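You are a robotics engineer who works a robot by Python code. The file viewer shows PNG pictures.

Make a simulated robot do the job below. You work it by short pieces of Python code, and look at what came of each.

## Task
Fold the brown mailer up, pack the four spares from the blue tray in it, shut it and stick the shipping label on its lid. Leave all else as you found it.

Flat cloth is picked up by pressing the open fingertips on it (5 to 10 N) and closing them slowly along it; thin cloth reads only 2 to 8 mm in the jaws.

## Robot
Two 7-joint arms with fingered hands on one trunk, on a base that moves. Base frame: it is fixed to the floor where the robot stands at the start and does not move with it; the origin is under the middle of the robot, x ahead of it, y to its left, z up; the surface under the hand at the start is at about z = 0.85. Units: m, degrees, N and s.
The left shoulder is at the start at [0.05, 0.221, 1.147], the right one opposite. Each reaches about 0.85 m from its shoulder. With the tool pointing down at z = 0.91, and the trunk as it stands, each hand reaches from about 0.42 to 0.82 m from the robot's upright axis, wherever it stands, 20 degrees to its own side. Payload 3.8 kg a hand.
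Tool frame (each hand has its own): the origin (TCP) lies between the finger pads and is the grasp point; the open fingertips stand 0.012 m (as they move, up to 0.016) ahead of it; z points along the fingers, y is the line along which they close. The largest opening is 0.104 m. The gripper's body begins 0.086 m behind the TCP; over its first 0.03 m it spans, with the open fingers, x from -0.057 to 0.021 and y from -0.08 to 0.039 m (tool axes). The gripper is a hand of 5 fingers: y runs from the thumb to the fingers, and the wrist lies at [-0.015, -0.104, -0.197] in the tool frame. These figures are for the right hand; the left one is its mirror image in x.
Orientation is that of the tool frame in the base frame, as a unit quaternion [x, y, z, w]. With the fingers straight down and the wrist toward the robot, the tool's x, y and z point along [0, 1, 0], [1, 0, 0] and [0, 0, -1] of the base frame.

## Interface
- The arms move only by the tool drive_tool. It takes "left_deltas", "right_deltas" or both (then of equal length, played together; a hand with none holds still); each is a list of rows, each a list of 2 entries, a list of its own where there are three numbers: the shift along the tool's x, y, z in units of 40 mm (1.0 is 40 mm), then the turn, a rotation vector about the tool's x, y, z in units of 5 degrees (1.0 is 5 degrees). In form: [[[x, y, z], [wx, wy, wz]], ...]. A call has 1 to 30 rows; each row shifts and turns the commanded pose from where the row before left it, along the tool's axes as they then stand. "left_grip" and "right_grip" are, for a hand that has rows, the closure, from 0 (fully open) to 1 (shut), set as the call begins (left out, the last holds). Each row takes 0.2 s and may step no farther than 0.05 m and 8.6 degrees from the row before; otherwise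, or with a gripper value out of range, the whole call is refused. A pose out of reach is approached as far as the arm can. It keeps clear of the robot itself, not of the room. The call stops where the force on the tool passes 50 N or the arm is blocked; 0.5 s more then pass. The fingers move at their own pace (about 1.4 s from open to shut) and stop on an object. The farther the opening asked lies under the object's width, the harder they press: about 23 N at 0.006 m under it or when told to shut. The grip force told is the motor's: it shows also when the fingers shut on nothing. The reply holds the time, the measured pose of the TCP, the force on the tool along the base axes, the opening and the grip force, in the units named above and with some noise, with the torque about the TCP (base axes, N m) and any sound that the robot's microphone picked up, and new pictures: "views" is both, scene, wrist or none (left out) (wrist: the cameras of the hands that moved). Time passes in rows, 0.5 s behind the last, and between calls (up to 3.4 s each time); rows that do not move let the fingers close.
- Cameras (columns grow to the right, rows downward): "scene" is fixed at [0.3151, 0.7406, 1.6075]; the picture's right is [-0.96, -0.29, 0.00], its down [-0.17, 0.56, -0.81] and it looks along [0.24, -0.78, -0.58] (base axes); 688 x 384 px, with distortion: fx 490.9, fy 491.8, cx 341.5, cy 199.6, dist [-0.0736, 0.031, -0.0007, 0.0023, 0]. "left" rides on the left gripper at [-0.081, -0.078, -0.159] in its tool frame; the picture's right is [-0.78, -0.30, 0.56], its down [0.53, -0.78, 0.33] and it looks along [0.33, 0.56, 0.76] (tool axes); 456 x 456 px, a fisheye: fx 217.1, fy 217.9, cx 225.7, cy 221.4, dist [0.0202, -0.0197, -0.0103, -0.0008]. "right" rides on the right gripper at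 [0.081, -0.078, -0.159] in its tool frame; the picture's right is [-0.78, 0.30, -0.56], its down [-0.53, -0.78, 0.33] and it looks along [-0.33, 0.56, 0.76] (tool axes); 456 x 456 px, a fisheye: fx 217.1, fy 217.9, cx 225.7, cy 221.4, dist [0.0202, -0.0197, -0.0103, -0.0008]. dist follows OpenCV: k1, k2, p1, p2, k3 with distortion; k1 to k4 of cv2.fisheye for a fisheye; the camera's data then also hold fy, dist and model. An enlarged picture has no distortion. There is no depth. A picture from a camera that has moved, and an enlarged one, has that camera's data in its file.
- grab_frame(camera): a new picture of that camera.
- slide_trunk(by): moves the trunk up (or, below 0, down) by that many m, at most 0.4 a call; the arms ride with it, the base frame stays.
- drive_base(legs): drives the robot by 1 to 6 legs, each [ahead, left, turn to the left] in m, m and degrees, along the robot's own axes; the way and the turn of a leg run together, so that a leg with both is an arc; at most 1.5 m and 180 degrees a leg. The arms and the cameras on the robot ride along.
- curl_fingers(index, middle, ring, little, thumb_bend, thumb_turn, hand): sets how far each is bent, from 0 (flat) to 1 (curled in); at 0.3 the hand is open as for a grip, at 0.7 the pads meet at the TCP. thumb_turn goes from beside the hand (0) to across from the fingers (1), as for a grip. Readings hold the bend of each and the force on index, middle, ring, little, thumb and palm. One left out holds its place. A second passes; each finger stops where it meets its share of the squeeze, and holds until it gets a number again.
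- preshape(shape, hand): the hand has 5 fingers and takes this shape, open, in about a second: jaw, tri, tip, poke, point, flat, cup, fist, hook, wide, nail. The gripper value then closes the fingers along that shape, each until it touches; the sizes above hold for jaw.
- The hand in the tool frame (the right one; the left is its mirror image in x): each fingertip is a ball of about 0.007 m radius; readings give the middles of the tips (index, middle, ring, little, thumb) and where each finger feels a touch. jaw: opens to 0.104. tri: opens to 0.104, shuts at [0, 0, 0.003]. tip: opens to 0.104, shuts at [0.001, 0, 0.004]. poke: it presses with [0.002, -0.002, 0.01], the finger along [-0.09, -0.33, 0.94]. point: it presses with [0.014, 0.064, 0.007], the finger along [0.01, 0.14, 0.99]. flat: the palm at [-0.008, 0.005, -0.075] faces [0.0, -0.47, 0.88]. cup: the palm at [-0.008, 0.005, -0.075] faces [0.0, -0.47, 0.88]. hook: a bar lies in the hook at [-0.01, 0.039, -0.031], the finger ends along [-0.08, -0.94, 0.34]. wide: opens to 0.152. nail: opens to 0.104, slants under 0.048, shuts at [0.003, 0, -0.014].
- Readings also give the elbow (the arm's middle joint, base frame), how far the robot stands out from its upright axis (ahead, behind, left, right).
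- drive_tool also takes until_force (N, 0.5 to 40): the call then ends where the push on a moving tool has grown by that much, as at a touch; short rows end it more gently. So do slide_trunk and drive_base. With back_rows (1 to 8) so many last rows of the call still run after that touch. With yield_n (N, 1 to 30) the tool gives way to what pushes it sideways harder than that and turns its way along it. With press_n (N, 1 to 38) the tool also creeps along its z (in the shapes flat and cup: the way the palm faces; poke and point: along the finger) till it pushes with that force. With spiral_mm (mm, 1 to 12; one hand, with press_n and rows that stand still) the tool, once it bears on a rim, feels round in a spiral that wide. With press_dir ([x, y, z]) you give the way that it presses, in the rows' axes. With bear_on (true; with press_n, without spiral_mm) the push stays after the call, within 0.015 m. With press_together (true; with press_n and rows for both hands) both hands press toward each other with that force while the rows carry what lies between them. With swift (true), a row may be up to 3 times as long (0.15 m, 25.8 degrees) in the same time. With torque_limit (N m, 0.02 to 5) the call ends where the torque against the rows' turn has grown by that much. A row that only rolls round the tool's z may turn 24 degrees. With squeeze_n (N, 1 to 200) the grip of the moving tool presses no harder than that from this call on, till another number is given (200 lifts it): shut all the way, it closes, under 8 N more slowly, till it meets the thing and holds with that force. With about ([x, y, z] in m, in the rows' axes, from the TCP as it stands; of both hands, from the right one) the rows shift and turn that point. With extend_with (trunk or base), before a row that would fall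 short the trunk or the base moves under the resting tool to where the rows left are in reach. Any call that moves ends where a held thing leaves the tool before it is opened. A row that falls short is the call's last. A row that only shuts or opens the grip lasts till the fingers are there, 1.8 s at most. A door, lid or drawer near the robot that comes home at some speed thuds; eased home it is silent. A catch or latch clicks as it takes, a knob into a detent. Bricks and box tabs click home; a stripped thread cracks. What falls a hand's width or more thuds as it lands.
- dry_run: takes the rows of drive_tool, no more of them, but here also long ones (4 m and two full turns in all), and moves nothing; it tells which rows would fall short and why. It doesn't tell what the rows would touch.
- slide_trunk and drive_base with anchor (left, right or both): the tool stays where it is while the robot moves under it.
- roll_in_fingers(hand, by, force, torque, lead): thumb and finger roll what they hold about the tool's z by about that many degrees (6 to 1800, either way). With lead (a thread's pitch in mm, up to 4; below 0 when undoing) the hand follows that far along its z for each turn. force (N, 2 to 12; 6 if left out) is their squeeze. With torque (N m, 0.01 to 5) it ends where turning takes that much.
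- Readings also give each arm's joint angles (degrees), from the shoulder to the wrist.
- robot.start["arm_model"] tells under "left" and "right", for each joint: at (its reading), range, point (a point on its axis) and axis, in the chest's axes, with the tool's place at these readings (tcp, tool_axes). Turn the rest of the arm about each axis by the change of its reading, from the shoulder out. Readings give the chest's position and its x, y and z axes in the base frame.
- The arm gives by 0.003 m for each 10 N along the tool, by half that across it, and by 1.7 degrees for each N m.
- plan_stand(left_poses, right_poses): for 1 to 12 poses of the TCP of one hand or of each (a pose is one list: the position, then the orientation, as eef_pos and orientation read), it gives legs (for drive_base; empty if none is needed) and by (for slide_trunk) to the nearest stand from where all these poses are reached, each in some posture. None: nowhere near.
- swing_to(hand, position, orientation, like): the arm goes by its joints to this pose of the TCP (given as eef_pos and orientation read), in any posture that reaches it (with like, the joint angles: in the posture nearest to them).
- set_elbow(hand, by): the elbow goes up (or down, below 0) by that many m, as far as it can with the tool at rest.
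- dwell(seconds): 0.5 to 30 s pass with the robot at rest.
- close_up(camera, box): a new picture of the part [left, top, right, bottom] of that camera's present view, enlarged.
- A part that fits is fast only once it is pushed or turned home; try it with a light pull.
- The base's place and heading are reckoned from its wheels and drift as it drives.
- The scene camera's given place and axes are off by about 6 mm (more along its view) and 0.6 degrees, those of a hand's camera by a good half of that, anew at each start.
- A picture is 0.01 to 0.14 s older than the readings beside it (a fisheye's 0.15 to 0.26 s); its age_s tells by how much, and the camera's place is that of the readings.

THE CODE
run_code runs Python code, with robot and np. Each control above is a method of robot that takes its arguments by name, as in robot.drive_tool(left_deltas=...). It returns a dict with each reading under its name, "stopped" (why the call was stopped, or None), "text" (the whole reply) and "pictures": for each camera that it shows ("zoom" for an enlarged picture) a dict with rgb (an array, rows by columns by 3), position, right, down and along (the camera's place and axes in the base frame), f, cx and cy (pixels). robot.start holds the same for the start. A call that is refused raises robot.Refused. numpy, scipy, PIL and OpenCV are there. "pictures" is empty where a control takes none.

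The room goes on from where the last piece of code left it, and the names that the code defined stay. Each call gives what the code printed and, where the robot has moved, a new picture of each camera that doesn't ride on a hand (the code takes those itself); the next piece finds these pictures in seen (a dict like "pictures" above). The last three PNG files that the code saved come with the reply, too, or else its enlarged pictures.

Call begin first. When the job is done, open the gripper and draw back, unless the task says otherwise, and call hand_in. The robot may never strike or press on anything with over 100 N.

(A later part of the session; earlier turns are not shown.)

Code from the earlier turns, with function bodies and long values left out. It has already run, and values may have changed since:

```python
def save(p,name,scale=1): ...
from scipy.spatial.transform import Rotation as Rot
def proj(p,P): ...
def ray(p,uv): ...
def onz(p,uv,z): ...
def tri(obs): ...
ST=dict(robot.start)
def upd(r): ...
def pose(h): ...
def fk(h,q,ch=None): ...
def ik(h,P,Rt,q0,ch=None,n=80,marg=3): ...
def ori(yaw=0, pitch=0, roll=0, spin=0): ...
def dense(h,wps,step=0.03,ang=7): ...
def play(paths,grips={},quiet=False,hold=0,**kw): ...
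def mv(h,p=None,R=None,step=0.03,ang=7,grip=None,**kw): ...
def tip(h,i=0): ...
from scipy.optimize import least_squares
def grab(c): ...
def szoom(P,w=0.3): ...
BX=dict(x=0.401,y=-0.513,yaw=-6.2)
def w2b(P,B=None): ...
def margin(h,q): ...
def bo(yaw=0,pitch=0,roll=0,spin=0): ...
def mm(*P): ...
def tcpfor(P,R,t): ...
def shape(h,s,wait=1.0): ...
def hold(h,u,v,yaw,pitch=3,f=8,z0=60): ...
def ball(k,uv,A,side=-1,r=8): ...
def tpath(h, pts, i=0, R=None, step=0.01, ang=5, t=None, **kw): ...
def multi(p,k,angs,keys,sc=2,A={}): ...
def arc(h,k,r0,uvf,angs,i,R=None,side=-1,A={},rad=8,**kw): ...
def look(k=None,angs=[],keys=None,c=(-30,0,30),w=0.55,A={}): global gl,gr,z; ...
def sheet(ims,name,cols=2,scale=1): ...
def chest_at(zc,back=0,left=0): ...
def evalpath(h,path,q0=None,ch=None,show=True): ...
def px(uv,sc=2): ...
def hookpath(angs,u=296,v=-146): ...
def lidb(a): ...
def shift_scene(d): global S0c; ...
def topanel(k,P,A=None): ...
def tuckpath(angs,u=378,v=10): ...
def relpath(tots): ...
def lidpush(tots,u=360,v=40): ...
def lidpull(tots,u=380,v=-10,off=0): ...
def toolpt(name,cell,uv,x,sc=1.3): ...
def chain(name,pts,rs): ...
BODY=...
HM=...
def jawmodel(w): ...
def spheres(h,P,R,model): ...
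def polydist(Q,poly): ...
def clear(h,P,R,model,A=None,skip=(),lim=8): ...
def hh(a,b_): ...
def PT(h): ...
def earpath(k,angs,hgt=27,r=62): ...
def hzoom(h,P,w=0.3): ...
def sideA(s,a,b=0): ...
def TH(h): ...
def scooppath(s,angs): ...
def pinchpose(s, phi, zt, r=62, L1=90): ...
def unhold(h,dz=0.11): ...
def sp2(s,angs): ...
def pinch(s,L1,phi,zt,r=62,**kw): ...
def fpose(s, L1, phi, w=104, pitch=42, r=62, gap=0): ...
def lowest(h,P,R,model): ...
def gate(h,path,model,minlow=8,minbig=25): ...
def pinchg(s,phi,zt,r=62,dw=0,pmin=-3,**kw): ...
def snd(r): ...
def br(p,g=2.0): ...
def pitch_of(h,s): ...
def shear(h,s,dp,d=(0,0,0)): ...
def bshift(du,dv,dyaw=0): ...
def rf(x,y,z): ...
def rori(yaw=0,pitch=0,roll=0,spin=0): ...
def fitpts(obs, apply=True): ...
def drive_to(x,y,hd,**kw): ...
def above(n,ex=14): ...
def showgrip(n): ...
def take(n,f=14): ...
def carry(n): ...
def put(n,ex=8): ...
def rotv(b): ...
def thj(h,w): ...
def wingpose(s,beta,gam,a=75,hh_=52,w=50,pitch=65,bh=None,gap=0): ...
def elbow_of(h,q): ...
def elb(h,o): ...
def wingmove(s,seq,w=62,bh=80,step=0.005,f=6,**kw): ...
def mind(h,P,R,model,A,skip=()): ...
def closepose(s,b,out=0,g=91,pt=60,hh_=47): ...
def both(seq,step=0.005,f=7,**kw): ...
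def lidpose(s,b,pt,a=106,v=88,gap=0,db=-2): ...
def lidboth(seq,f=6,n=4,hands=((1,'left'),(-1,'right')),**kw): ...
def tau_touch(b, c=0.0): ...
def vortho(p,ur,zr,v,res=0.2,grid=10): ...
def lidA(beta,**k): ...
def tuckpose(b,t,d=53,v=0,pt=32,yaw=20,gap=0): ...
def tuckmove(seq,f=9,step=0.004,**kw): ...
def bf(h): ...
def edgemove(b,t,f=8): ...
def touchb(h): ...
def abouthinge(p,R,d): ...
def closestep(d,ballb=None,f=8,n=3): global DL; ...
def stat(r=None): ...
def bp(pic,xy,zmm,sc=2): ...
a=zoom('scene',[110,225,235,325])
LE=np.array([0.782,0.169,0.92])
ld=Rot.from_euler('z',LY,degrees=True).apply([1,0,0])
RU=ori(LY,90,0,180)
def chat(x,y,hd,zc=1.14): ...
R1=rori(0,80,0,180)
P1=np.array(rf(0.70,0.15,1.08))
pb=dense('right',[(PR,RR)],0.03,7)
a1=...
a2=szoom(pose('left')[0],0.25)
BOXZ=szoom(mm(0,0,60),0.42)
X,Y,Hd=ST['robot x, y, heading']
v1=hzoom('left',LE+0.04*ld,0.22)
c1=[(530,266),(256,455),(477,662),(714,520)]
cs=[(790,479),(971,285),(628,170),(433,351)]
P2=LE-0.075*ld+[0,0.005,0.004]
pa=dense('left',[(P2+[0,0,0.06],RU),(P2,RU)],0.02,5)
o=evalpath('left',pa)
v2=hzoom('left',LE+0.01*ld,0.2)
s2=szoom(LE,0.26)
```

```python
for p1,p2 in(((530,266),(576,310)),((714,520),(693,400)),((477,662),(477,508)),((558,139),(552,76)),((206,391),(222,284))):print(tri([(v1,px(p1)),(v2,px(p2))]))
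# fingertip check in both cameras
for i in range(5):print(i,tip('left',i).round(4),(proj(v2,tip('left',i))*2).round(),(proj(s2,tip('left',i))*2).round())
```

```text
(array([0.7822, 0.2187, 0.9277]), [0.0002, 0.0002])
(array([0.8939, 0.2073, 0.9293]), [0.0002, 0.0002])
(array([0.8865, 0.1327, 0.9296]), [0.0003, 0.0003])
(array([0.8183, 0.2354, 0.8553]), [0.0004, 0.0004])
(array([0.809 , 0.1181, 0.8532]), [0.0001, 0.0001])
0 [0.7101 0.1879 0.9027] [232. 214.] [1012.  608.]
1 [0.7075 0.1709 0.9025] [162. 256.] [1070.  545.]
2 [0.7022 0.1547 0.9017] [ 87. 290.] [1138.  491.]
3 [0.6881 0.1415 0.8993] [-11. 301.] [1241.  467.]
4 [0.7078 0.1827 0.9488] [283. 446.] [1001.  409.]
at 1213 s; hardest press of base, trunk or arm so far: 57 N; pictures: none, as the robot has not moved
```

```python
d=np.linalg.norm(tip('left',0)-s2['position'])/s2['f']/2
sh=-(13*d*np.array(s2['right'])-22*d*np.array(s2['down']));print(sh)
# make the shift horizontal (odometry drift)
al=ray(s2,px((1012,608)));sh=sh-al*sh[2]/al[2];print(sh)
shift_scene(sh);s2=szoom(LE,0.26);save(s2,'b.png',2)
a_=dict(a);a_['position']=np.array(a['position'])+sh
T=[tri([(a_,px(p0)),(v1,px(p1)),(v2,px(p2))]) for p0,p1,p2 in(((790,479),(530,266),(576,310)),((433,351),(714,520),(693,400)),((628,170),(477,662),(477,508)))]
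print(T);print([tri([(a_,px(p0)),(v2,px(p2))]) for p0,p2 in(((790,479),(576,310)),((433,351),(693,400)),((628,170),(477,508)))])
for zz in(0.925,0.928):
    C=np.array([onz(v1,px(p),zz) for p in c1]);print(C.round(4),np.linalg.norm(C-np.roll(C,1,0),axis=1).round(4),np.degrees(np.arctan2(*(C[2]+C[3]-C[0]-C[1])[1::-1])).round(1), onz(v1,px((612,296)),zz-0.001))
```

```text
[ 0.0016  0.0031 -0.0033]
[-0.0003  0.0056  0.    ]
[(array([0.7807, 0.2189, 0.9284]), [0.0005, 0.0007, 0.0002]), (array([0.8929, 0.2076, 0.9294]), [0.0005, 0.0005, 0.0003]), (array([0.884 , 0.1335, 0.9305]), [0.0005, 0.0009, 0.0004])]
[(array([0.7802, 0.219 , 0.9284]), [0.0, 0.0]), (array([0.8927, 0.2075, 0.9293]), [0.0003, 0.0003]), (array([0.8836, 0.1335, 0.9302]), [0.0001, 0.0001])]
[[0.7847 0.2185 0.925 ]
 [0.7776 0.1424 0.925 ]
 [0.8927 0.1308 0.925 ]
 [0.8996 0.2067 0.925 ]] [0.1155 0.0764 0.1157 0.0763] -5.8 [0.8088 0.2269 0.924 ]
[[0.782  0.219  0.928 ]
 [0.775  0.1437 0.928 ]
 [0.8888 0.1322 0.928 ]
 [0.8956 0.2073 0.928 ]] [0.1142 0.0756 0.1144 0.0754] -5.8 [0.8058 0.2272 0.927 ]
at 1213 s; hardest press of base, trunk or arm so far: 57 N; pictures: b.png
```

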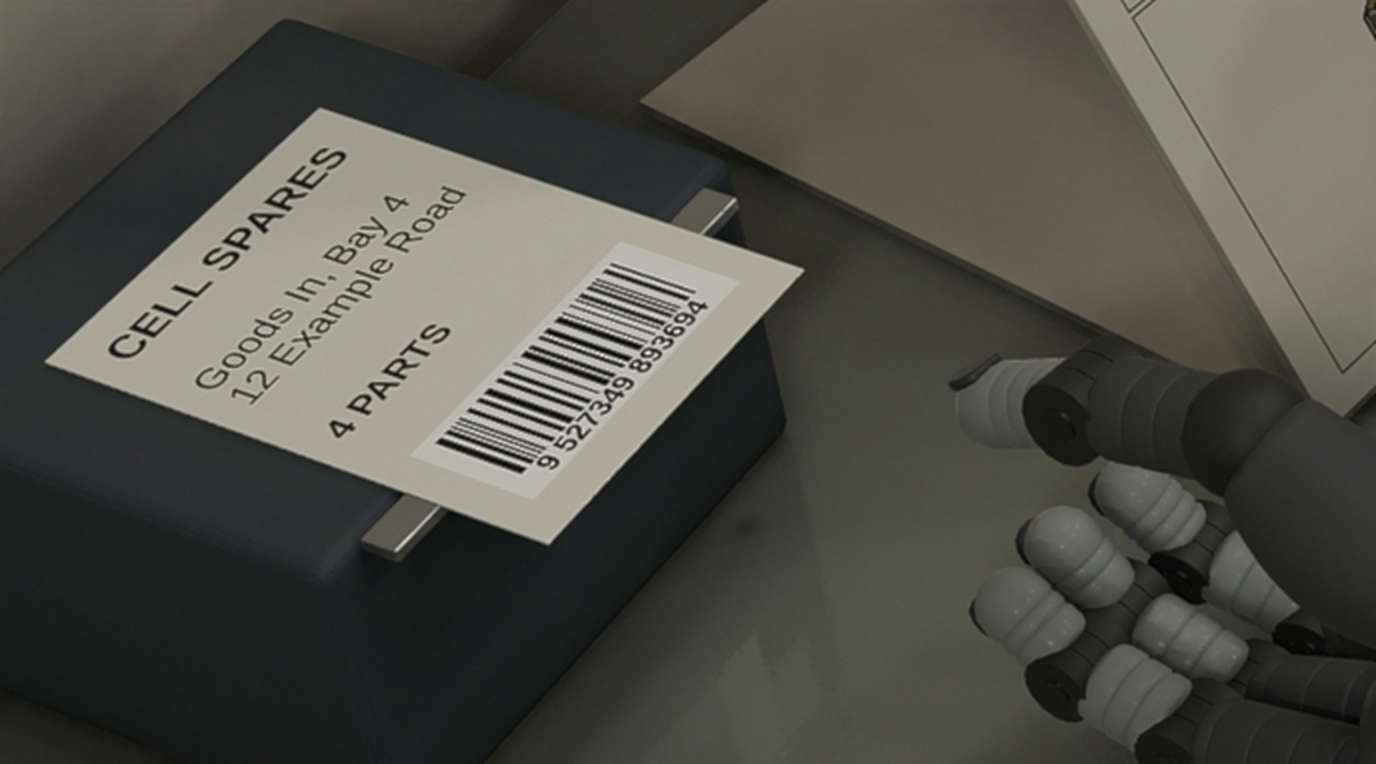

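```python
LY=-5.8;LE=np.array([0.778,0.181,0.928]);ld=Rot.from_euler('z',LY,degrees=True).apply([1,0,0]);RU=ori(LY,90,0,180)
mv('left',LE-0.075*ld+[0,0,0.07],RU,step=0.02,quiet=True)
shape('left','tri',0.5);print(ST['left_fingertips'],ST['left_grip_width'])
for g in (0.7,0.9,0.96,1.0):
    play({'left':[]},{'left':g},hold=7,quiet=True,squeeze_n=10);print(g,ST['left_fingertips'],ST['left_grip_width'],ST['left_finger forces'],ST['left_bend'],ST['left_grip_force'])
a2=szoom(pose('left')[0]-0.03*ld,0.25);save(a2,'a.png',2);save(hzoom('left',pose('left')[0],0.14),'b.png',2)
```

```text
[[-0.0085, 0.0581, 0.0035], [0.0085, 0.059, 0.0037], [0.025, -0.0068, -0.056], [0.036, -0.0086, -0.0606], [-0.0005, -0.0598, 0.0014]] 0.0963
0.7 [[-0.0092, 0.023, 0.0042], [0.0094, 0.0228, 0.0041], [0.025, -0.0068, -0.056], [0.0375, -0.0092, -0.0617], [0.0001, -0.0242, 0.0028]] 0.0308 [0.0, 0.0, 0.0, 0.0, 0.0, 0.1] [0.58, 0.58, 0.95, 0.96, 0.58, 1.0] 0.1
0.9 [[-0.0088, 0.0124, 0.0041], [0.0089, 0.012, 0.004], [0.0254, -0.0063, -0.0553], [0.0364, -0.0085, -0.0611], [-0.0006, -0.0134, 0.0031]] 0.0108 [0.1, 0.0, 0.1, 0.1, 0.0, 0.1] [0.66, 0.66, 0.95, 0.96, 0.66, 1.0] 0.1
0.96 [[-0.0075, 0.0085, 0.004], [0.009, 0.0088, 0.0042], [0.0254, -0.0063, -0.0553], [0.0368, -0.0085, -0.0617], [-0.0003, -0.0098, 0.0026]] 0.0047 [0.0, 0.0, 0.1, 0.0, 0.0, 0.0] [0.68, 0.69, 0.95, 0.96, 0.68, 1.0] 0.1
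1.0 [[-0.0088, 0.0032, 0.0035], [0.0084, 0.0042, 0.0037], [0.0244, -0.0054, -0.0651], [0.0371, -0.0058, -0.071], [-0.0002, -0.003, 0.0023]] 0.0 [0.1, 0.0, 0.0, 0.1, 0.0, 0.0] [0.71, 0.71, 1.0, 1.0, 0.7, 1.0] 10.5
at 1225 s; hardest press of base, trunk or arm so far: 57 N; pictures: scene, a.png, b.png
```

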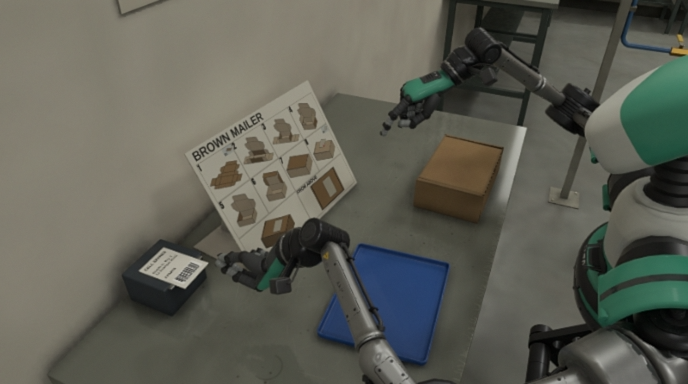

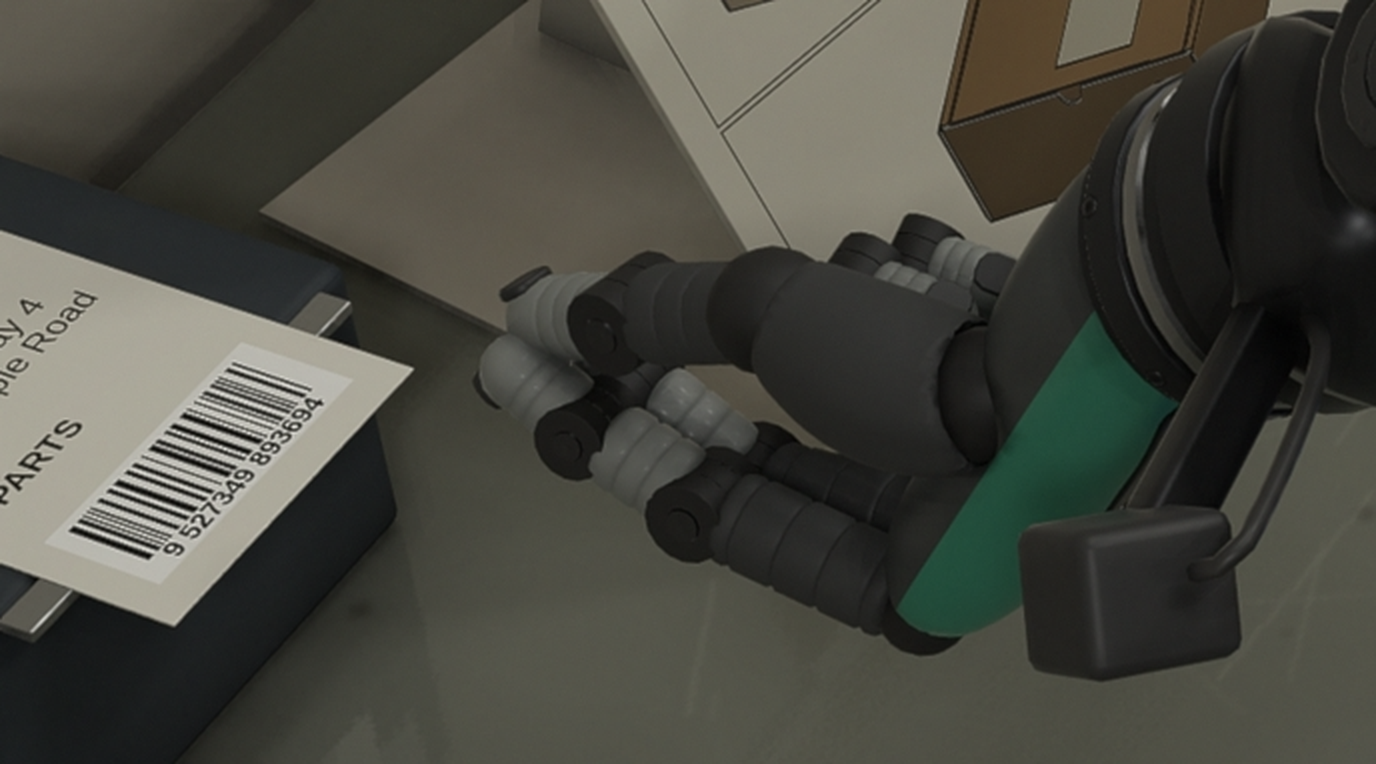

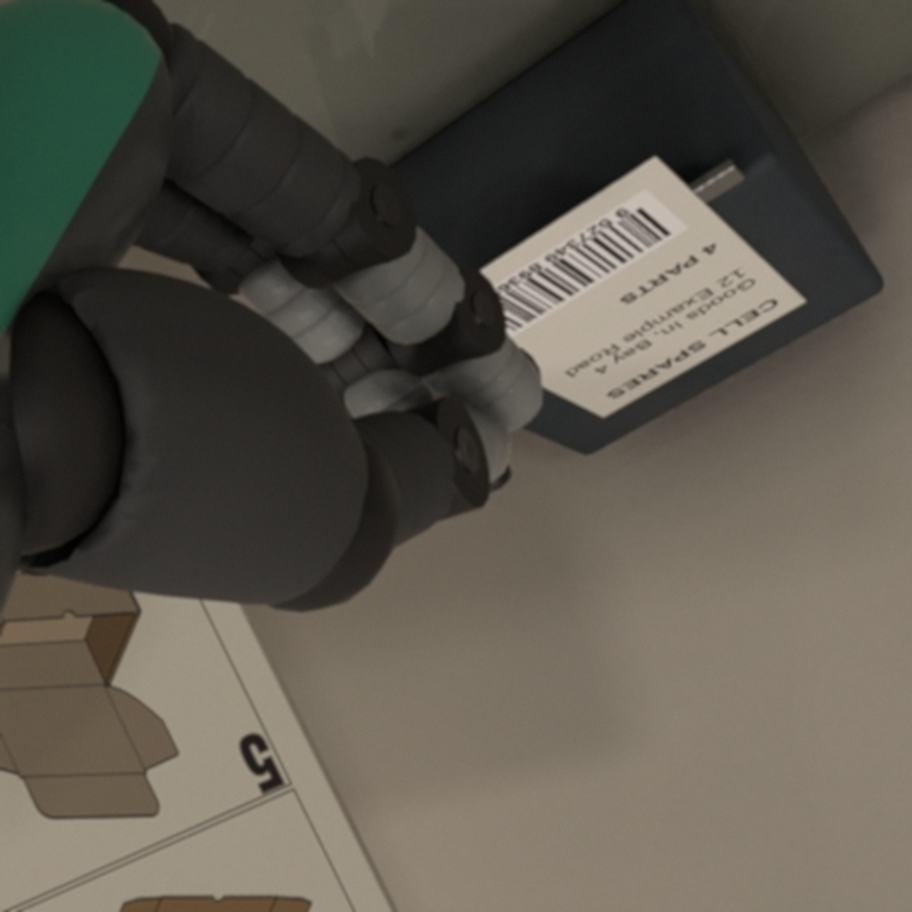

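```python
RG=ori(LY,85,0,180)
play({'left':[]},{'left':0.78},hold=5,quiet=True)
pa=dense('left',[(LE-0.06*ld,RG),(LE-0.02*ld,RG)],0.012,4);gate('left',pa,jawmodel(30),20,25);evalpath('left',pa)
play({'left':pa},until_force=4)
v3=hzoom('left',LE,0.12);save(v3,'c.png',2)
r=mv('left',LE+0.0085*ld+[0,0,0.0003],RG,step=0.004,until_force=2.5)
v4=hzoom('left',LE,0.14);save(v4,'a.png',2);s4=szoom(LE,0.2);save(s4,'b.png',2)
```

```text
maxerr 0.000 minmargin 40 first [  82.   40.  -74.   90.   36.  -61. -124.] last [  81.   30.  -75.   69.   40.  -53. -132.] err 
t=1232 | L p=[0.7574, 0.1825, 0.9298] F=[0.1, -0.1, 0.3] w=0.0226 ff=[0.0, 0.0, 0.0, 0.0, 0.1, 0.0] || hardest press of base, trunk or arm so far: 57 N / stops so far: 2
t=1234 | L p=[0.7863, 0.1795, 0.9275] F=[-0.6, -0.2, 0.2] w=0.0226 ff=[0.0, 0.1, 0.0, 0.0, 0.0, 0.0] || hardest press of base, trunk or arm so far: 57 N / stops so far: 2
at 1234 s; hardest press of base, trunk or arm so far: 57 N; pictures: scene, c.png, a.png, b.png
```

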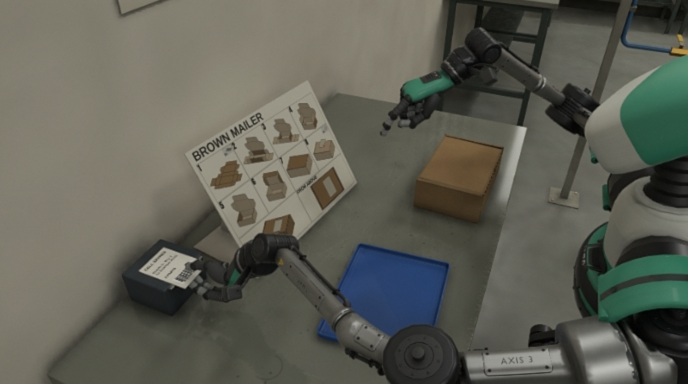

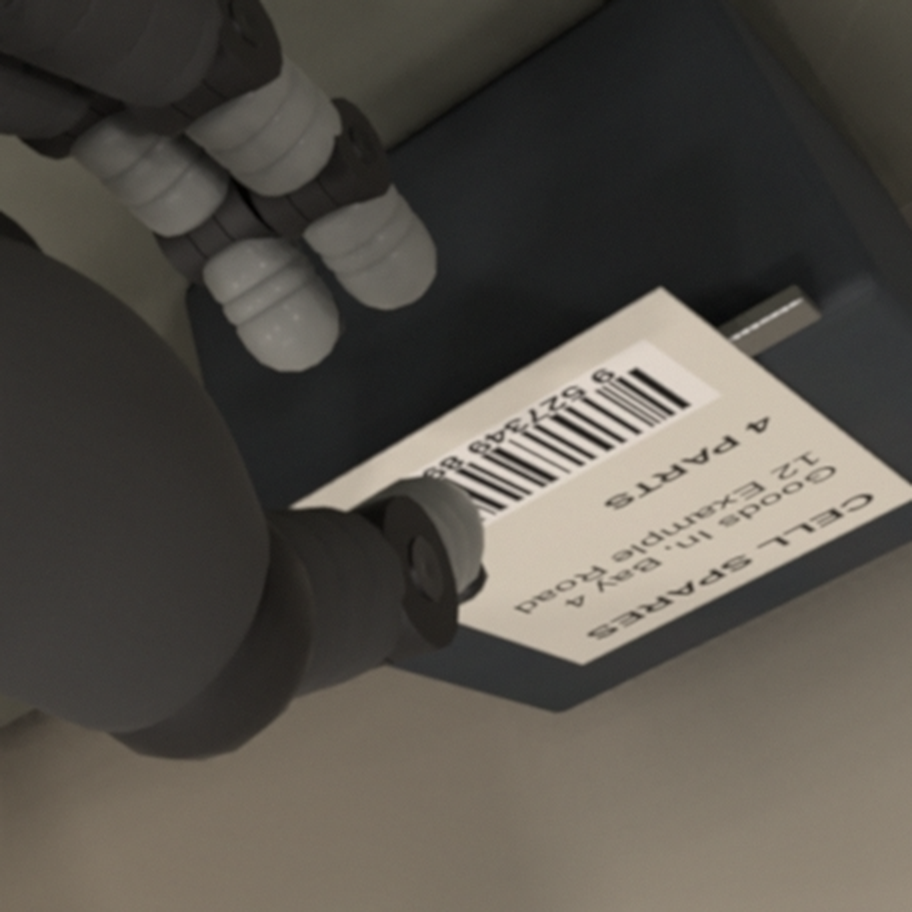

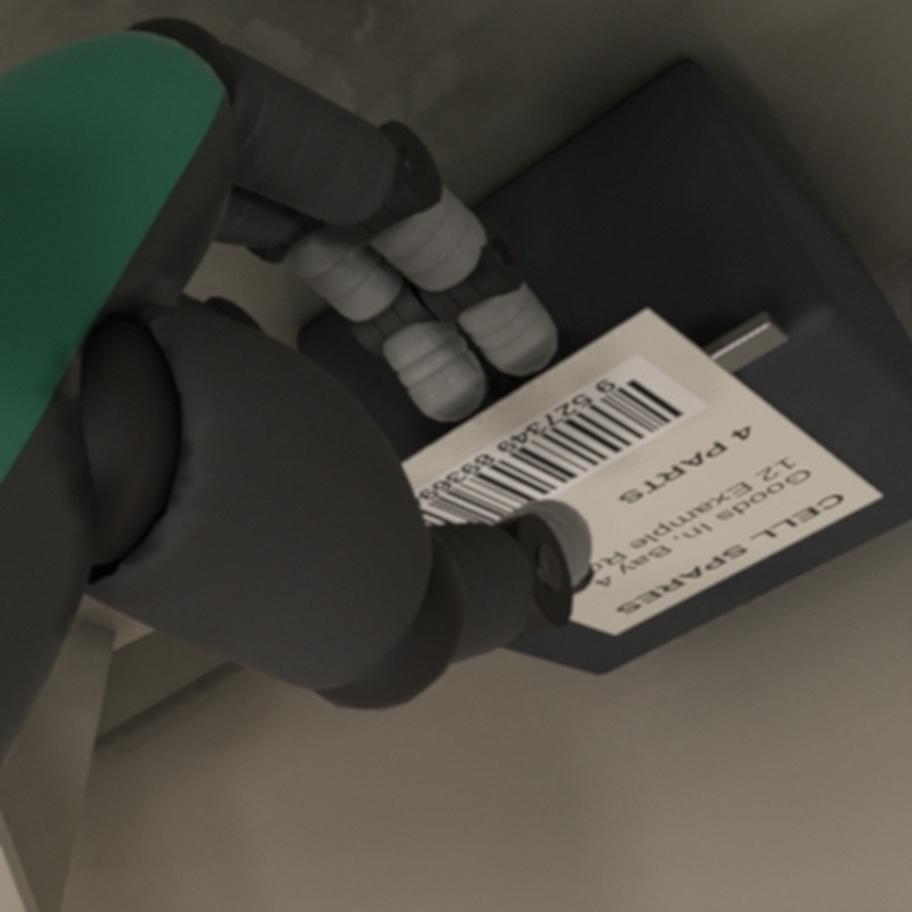

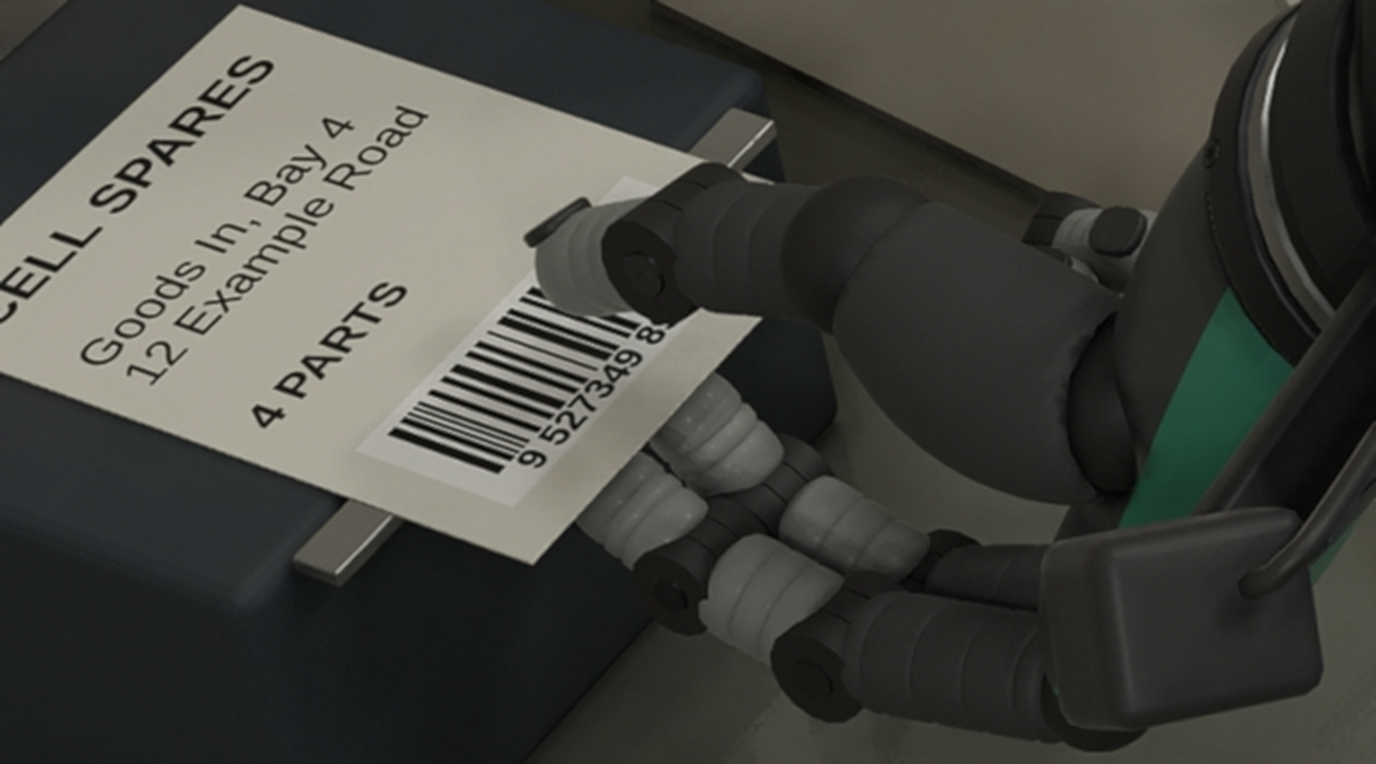

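```python
def lst(r=None):
    upd(robot.dwell(seconds=0.5))
    print(pose('left')[0],'F',ST['left_mean force'],'w',ST['left_grip_width'],ST['left_grip_force'],ST['left_finger forces'],[ST['left_fingertips'][i] for i in(0,1,4)],snd(r) if r else '',r['stopped'] if r else '')
for g in (0.88,0.94):
    r=play({'left':[]},{'left':g},hold=3,quiet=True,squeeze_n=10);lst(r)
r=play({'left':[]},{'left':1.0},hold=7,quiet=True,squeeze_n=10);lst(r);print(ST['left_touch'])
v5=hzoom('left',LE+0.02*ld,0.16);save(v5,'a.png',2);s5=szoom(LE+0.02*ld,0.24);save(s5,'b.png',2)
```

```text
[0.7861 0.1796 0.9273] F [0.36, 0.14, 0.12] w 0.0137 0.1 [0.0, 0.1, 0.0, 0.1, 0.0, 0.0] [[-0.0082, 0.0134, 0.0047], [0.0091, 0.0139, 0.004], [0.0002, -0.0157, 0.0021]] [] None
[0.786  0.1795 0.9273] F [0.08, -0.3, -0.04] w 0.0047 0.1 [0.0, 0.0, 0.0, 0.0, 0.1, 0.1] [[-0.0083, 0.0105, 0.0044], [0.0084, 0.01, 0.0034], [0.0005, -0.0106, 0.0026]] [] None
[0.786  0.1795 0.9274] F [-0.09, 0.37, 0.31] w 0.0 10.3 [6.3, 3.5, 0.0, 0.0, 10.2, 0.0] [[-0.0082, 0.002, 0.0043], [0.0085, 0.0048, 0.0024], [0.0016, -0.0074, 0.0027]] [] None
[[-0.0072, -0.002, 0.0025], [0.0095, -0.0004, 0.0027], None, None, [-0.0004, -0.0018, 0.0031]]
at 1240 s; hardest press of base, trunk or arm so far: 57 N; pictures: scene, a.png, b.png
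```

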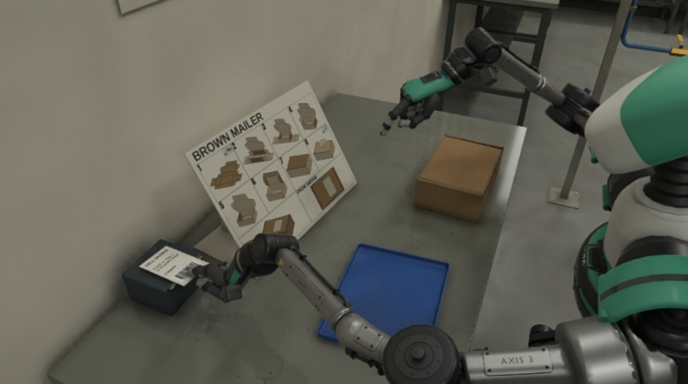

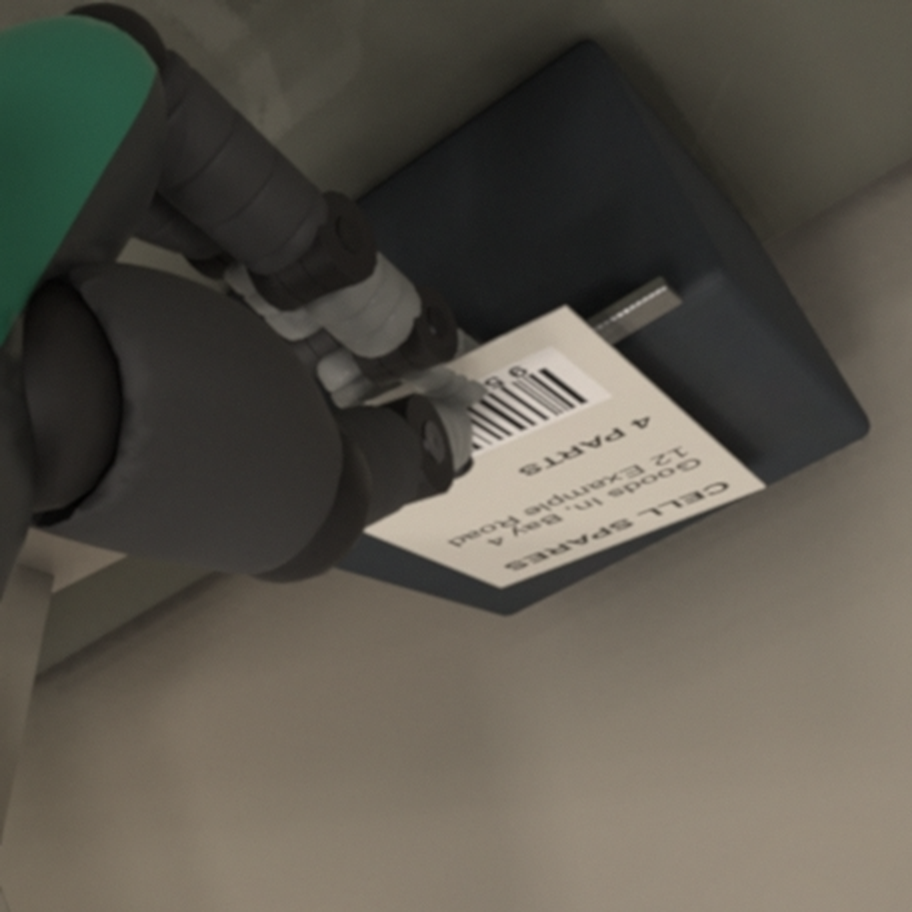

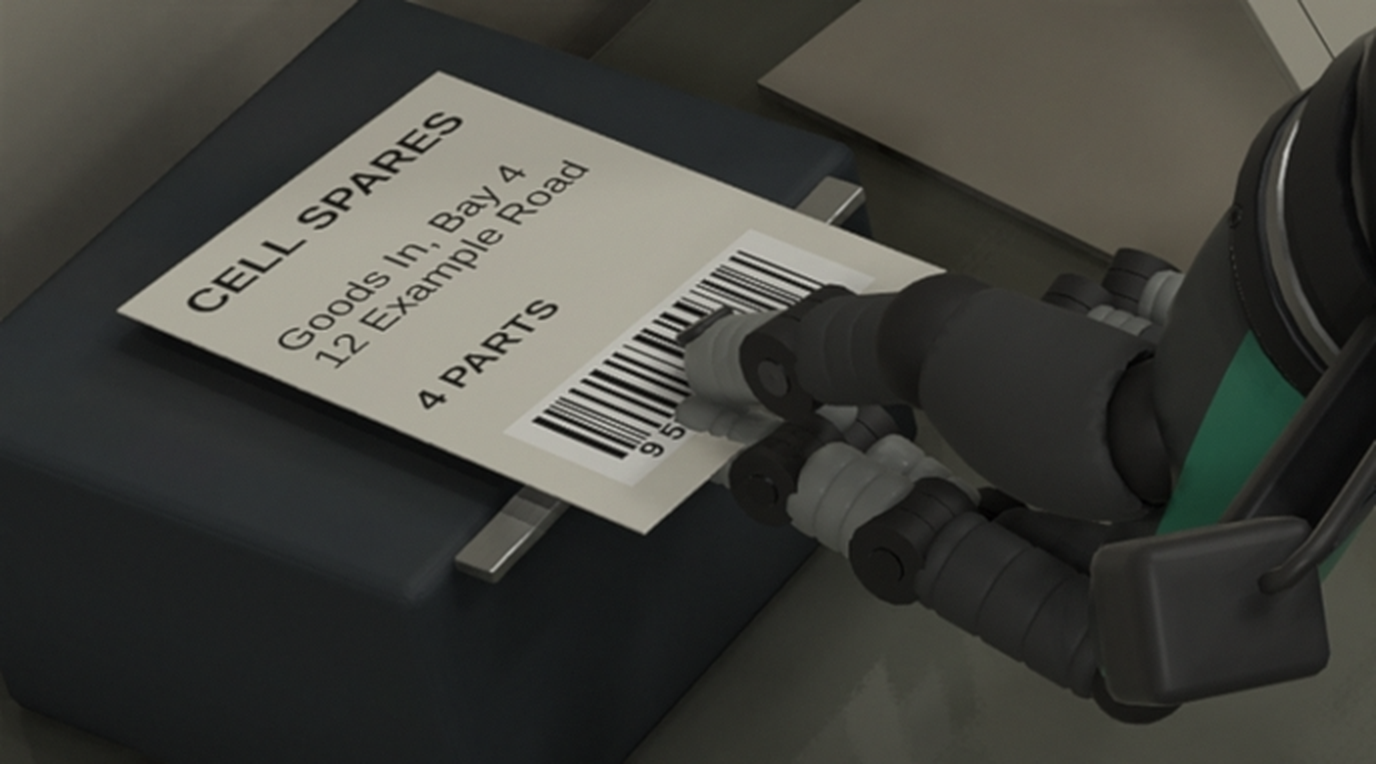

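```python
p,R=pose('left')
r=mv('left',p+[0,0,0.015]-0.005*ld,RG,step=0.003,until_force=4,quiet=True);lst(r)
r=mv('left',p+[0,0,0.07]-0.06*ld,RG,step=0.008,until_force=4,quiet=True);lst(r)
P=pose('left')[0]+0.045*ld
v6=hzoom('left',P,0.17);save(v6,'a.png',2);s6=szoom(P,0.26);save(s6,'b.png',2)
```

```text
[0.7824 0.1809 0.9416] F [0.63, 0.27, 0.18] w 0.0 9.9 [5.9, 4.1, 0.0, 0.0, 9.9, 0.0] [[-0.0082, 0.002, 0.0043], [0.0085, 0.0048, 0.0024], [0.0016, -0.0074, 0.0027]] [] None
[0.7253 0.1851 0.9979] F [0.04, -0.14, -0.39] w 0.0 9.9 [5.8, 3.9, 0.1, 0.0, 9.7, 0.0] [[-0.0082, 0.002, 0.0043], [0.0084, 0.006, 0.0038], [0.0016, -0.0074, 0.0027]] [] None
at 1246 s; hardest press of base, trunk or arm so far: 57 N; pictures: scene, a.png, b.png
```

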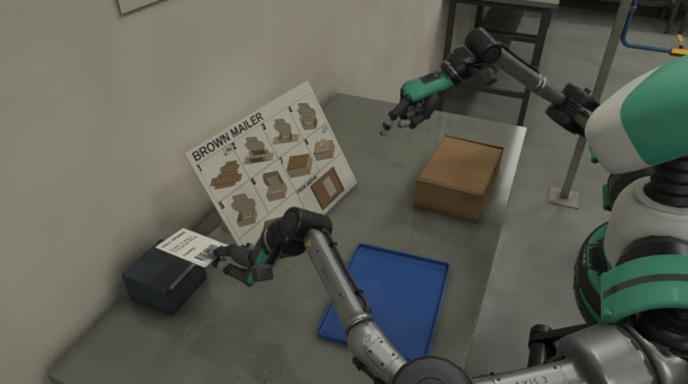

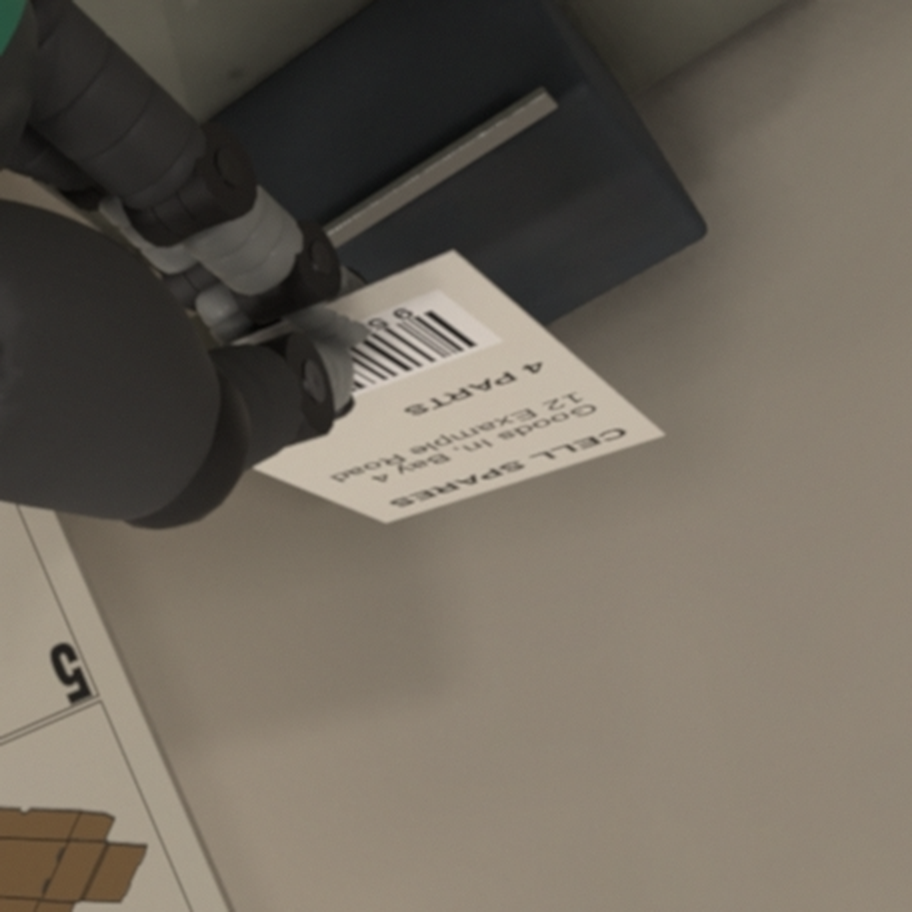

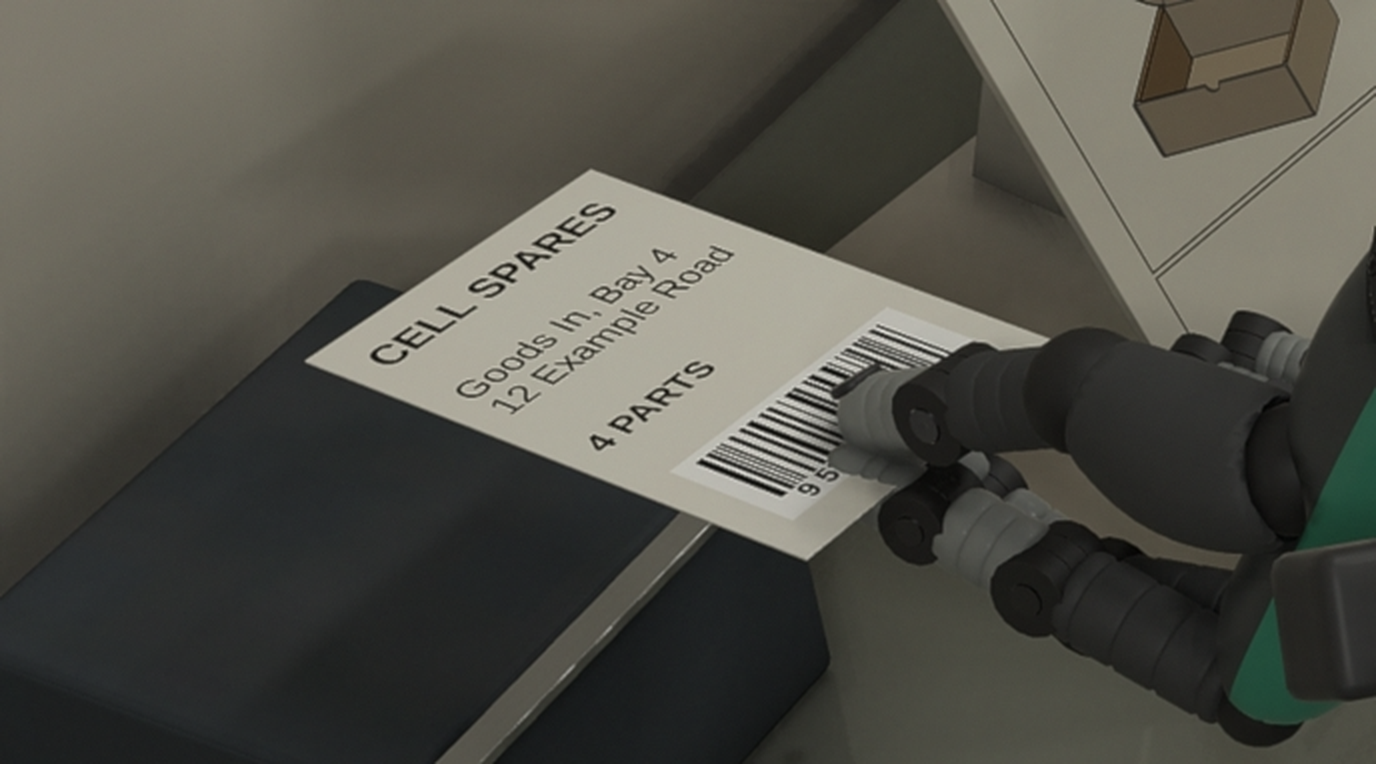

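```python
LL,LW=0.114,0.0755
# label frame: x along its length (away from the hand), y left, z up; origin at its centre
LC=np.array([[-LL/2,LW/2,0],[LL/2,LW/2,0],[LL/2,-LW/2,0],[-LL/2,-LW/2,0]])
RT0=Rot.from_matrix(np.array([[0,0,1],[-1,0,0],[0,-1,0]]).T)  # label axes in tool frame
def labw(x,P,R): return P+R.apply(x[:3]+(RT0*Rot.from_euler('xyz',x[3:],degrees=True)).apply(LC))
def fitlab(obs,x0=None,ps=None):
    P,R=ps or pose('left')
    x0=np.array([0,0,0.048,0,0,0.]) if x0 is None else x0
    f=lambda x:np.concatenate([(proj(p,labw(x,P,R)[i])-px(uv))*np.linalg.norm(P-p['position'])/p['f']*1000 for p,i,uv in obs])
    s=least_squares(f,x0,x_scale=[.001]*3+[1]*3);print('pos mm',(s.x[:3]*1000).round(1),'roll,pitch,yaw',s.x[3:].round(1),'res',s.fun.round(1));return s.x
ob_h=[(v6,0,(454,250)),(v6,1,(665,434)),(v6,2,(386,523))];ob_s=[(s6,0,(806,560)),(s6,1,(305,361)),(s6,2,(591,169))]
fitlab(ob_h);fitlab(ob_s);XL=fitlab(ob_h+ob_s)
fitlab([(v5,0,(568,305)),(v5,1,(765,486)),(v5,2,(501,588)),(s5,0,(643,533)),(s5,1,(118,310)),(s5,2,(439,71))],ps=(np.array([0.786,0.1795,0.9274]),RG))
print(labw(XL,*pose('left')).round(4))
```

```text
pos mm [ 4.1 -6.1 47.6] roll,pitch,yaw [ 8.1 -6.  -2.3] res [ 0.  0. -0. -0.  0.  0.]
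pos mm [ 0.7 -9.2 44.4] roll,pitch,yaw [ 8.4 -5.3 -2.7] res [ 0.  0.  0.  0.  0. -0.]
pos mm [ 3.9 -5.8 48. ] roll,pitch,yaw [ 8.2 -5.9 -2.4] res [ 0.4 -0.1 -0.1 -0.2 -0.  -0.4  0.3 -0.1  0.3 -0.3 -0.4 -0.3]
pos mm [ 2.5 -8.6 46.2] roll,pitch,yaw [ 5.1 -5.4 -3.2] res [ 0.3 -0.3  0.2 -0.2 -0.4 -0.3  0.3 -0.2  0.  -0.1 -0.2 -0.3]
[[0.7219 0.2215 1.0038]
 [0.8346 0.2048 1.0063]
 [0.8239 0.1308 0.9958]
 [0.7112 0.1475 0.9933]]
at 1246 s; hardest press of base, trunk or arm so far: 57 N; pictures: none, as the robot has not moved
```

```python
P,R=pose('left')
for n,p1,p2 in(('DIP',(319,262),(906,531)),('PIP',(229,167),(1035,596)),('thIP',(315,380),(926,424))):
    X,e=tri([(v6,px(p1)),(s6,px(p2))]);print(n,(R.inv().apply(X-P)*1000).round(1),e)
HM['trishut']=list(BODY)+chain('idx',[(7,28,-82),(8,28,-36),(8,16,-14),(8.5,4,4)],[12,10,9,8])+chain('mid',[(-11,28,-84),(-10,31,-38),(-9,18,-14),(-8.5,6,4)],[12,10,9,8])+chain('ring',[(-28,28,-84),(-28,12,-40),(-26,-8,-40),(-25,-5,-65)],[12,10,9,8])+chain('lit',[(-44,28,-86),(-43,13,-50),(-40,-7,-50),(-37,-6,-70)],[12,10,9,8])+chain('thumb',[(3,-30,-98),(8,-34,-52),(5,-22,-18),(0,-7,3)],[14,11,9,8])
def lidz(u): return 83.5-(78-u)*4.5/159
def labpose(phi,x=None,dz=0,u0=0,v0=-19,yaw=0):
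    # tool pose that puts the label's far edge on its place, label pitched down by phi
    x=XL if x is None else x
    Rl=Rot.from_euler('z',BX['yaw']+yaw,degrees=True)*Rot.from_euler('y',phi,degrees=True)
    Rt=Rl*(RT0*Rot.from_euler('xyz',x[3:],degrees=True)).inv()
    uf=u0+LL*500;C=mm(uf,v0,lidz(uf)+0.3+dz)-Rl.apply([LL/2,0,0])
    return C-Rt.apply(x[:3]),Rt
for phi in (8,10,12,14,16,18):
    P,R=labpose(phi);print(phi,(w2b(P)*1000).round(),clear('left',P,R,'trishut',lidA(-1.5,tuck=92),lim=15))
ch=chat(-0.30,-0.25,-11)
P,R=labpose(14);q,e=ik('left',P,R,[100,16,-95,90,55,-78,-97],ch);print(q.round(),e,fk('left',q,ch)[2][3])
for yaw in(40,55,70):
  for u in (48,-45):
    Rr=bo(yaw,5);Pr=tcpfor(mm(u,-19,90),Rr,PT('right'));q,e=ik('right',Pr,Rr,ST['right_joint angles'],ch);print(yaw,u,q.round(),round(e,4),margin('right',q).min().round(),hh(('left',P,R,'trishut'),('right',Pr,Rr,'point')))
```

```text
DIP [-14.8   4.4 -11.2] [0.0006, 0.0006]
PIP [-19.1   8.3 -41. ] [0.0001, 0.0001]
thIP [ -9.1 -16.9 -17. ] [0.0002, 0.0002]
8 [-48. -17.  97.] ['F-idx1 -11', 'lid-idx1 -9', 'tuck-idx1 -9']
10 [-47. -17. 100.] ['F-idx1 -10', 'lid-idx1 -4', 'tuck-idx1 -4']
12 [-46. -17. 104.] ['F-idx1 -5', 'lid-idx1 1', 'tuck-idx1 0']
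14 [-46. -17. 108.] ['F-idx1 -0', 'lid-idx1 5', 'tuck-idx1 5']
16 [-45. -17. 111.] ['F-idx1 5', 'lid-idx1 10', 'tuck-idx1 10']
18 [-44. -17. 115.] ['F-idx1 10', 'lid-idx1 15', 'tuck-idx1 15']
[ 99.  16. -92.  92.  58. -78. -92.] 2.0561808094885815e-05 [ 0.0883 -0.0462  1.1339]
40 48 [ 74.  29. -54.  77.  66. -65.  -5.] 0.0 50.0 flange0/camE 3
40 -45 [ 67.  42. -53. 104.  63. -67.   9.] 0.0004 40.0 ring0/thumb2 -16
55 48 [ 78.  24. -51.  62.  79. -68. -31.] 0.0004 47.0 palmE/camE 41
55 -45 [ 68.  39. -51.  93.  77. -68. -15.] 0.0 47.0 mid2/idx2 -11
70 48 [ 86.  14. -50.  36.  88. -76. -59.] 0.0001 34.0 midE/thumb2 63
70 -45 [ 72.  34. -50.  79.  88. -74. -38.] 0.0001 41.0 midE/idx2 -11
at 1246 s; hardest press of base, trunk or arm so far: 57 N; pictures: none, as the robot has not moved
```

```python
P,R=pose('left')
for n,p1,p2 in(('DIP',(319,262),(906,531)),('PIP',(229,167),(1035,596))):
  for pic,pp in((v6,p1),(s6,p2)):
    o=R.inv().apply(pic['position']-P);d=R.inv().apply(ray(pic,px(pp)));print(n,[((o+d*(xx-o[0])/d[0])*1000).round(1) for xx in(-0.015,-0.018)])
Pc=np.array(rf(0.64,0.13,1.06));Rc=rori(-3,80,0,180)
pa=dense('left',[(P-0.03*ld+[0,0,0.03],RG),(Pc,Rc)],0.012,3);o=evalpath('left',pa)
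print([hh(('left',A_,B_,'trishut'),('right',*pose('right'),'point')) for A_,B_ in pa[::4]])
r=play({'left':pa},quiet=True);lst(r)
r=upd(robot.drive_base(legs=[[-0.16,0,0]]));print(r['stopped'])
drive_to(-0.30,-0.25,-11);lst()
P=labw(XL,*pose('left')).mean(0)
v7=hzoom('left',P,0.17);save(v7,'a.png',2);look(A=lidA(-1.5,tuck=92),keys=['lid','F','L1','L2','R2'],c=(0,0,80),w=0.42)
save(v7,'c.png',2)
```

```text
DIP [array([-15. ,   3.1, -12.6]), array([-18. ,  -0.9, -19.5])]
DIP [array([-15. ,   5. , -11.1]), array([-18. ,   1.5, -14.2])]
PIP [array([-15. ,  14.8, -32.7]), array([-18. ,  10.2, -38.6])]
PIP [array([-15.,  13., -37.]), array([-18. ,   9.5, -40. ])]
  maxerr 0.000 minmargin 33 first [  86.   37.  -74.   85.   43.  -64. -129.] last [  91.   41.  -70.  105.   51.  -82. -123.] err 
['flangeE/idxE 290', 'flangeE/idxE 288', 'palm0/idxE 273']
[0.619  0.1481 1.0584] F [0.05, -0.01, -0.17] w 0.0 9.8 [5.6, 4.9, 0.1, 0.0, 10.5, 0.0] [[-0.0082, 0.002, 0.0043], [0.0087, 0.0046, 0.0042], [0.0, -0.0062, 0.0031]] [] None
None
[[-0.07651407112949701, -0.3486696529943355, 0.0], [0.0, 0.0, -5.8]] None [-0.2968, -0.2565, -10.6] []
[ 0.3533 -0.2469  1.0583] F [-0.17, -0.01, 0.19] w 0.0 9.9 [4.9, 5.2, 0.0, 0.0, 10.0, 0.1] [[-0.0084, 0.0012, 0.0039], [0.0088, 0.005, 0.0045], [0.0, -0.0052, 0.0023]]
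at 1256 s; hardest press of base, trunk or arm so far: 57 N; pictures: scene, a.png, b.png, c.png
```

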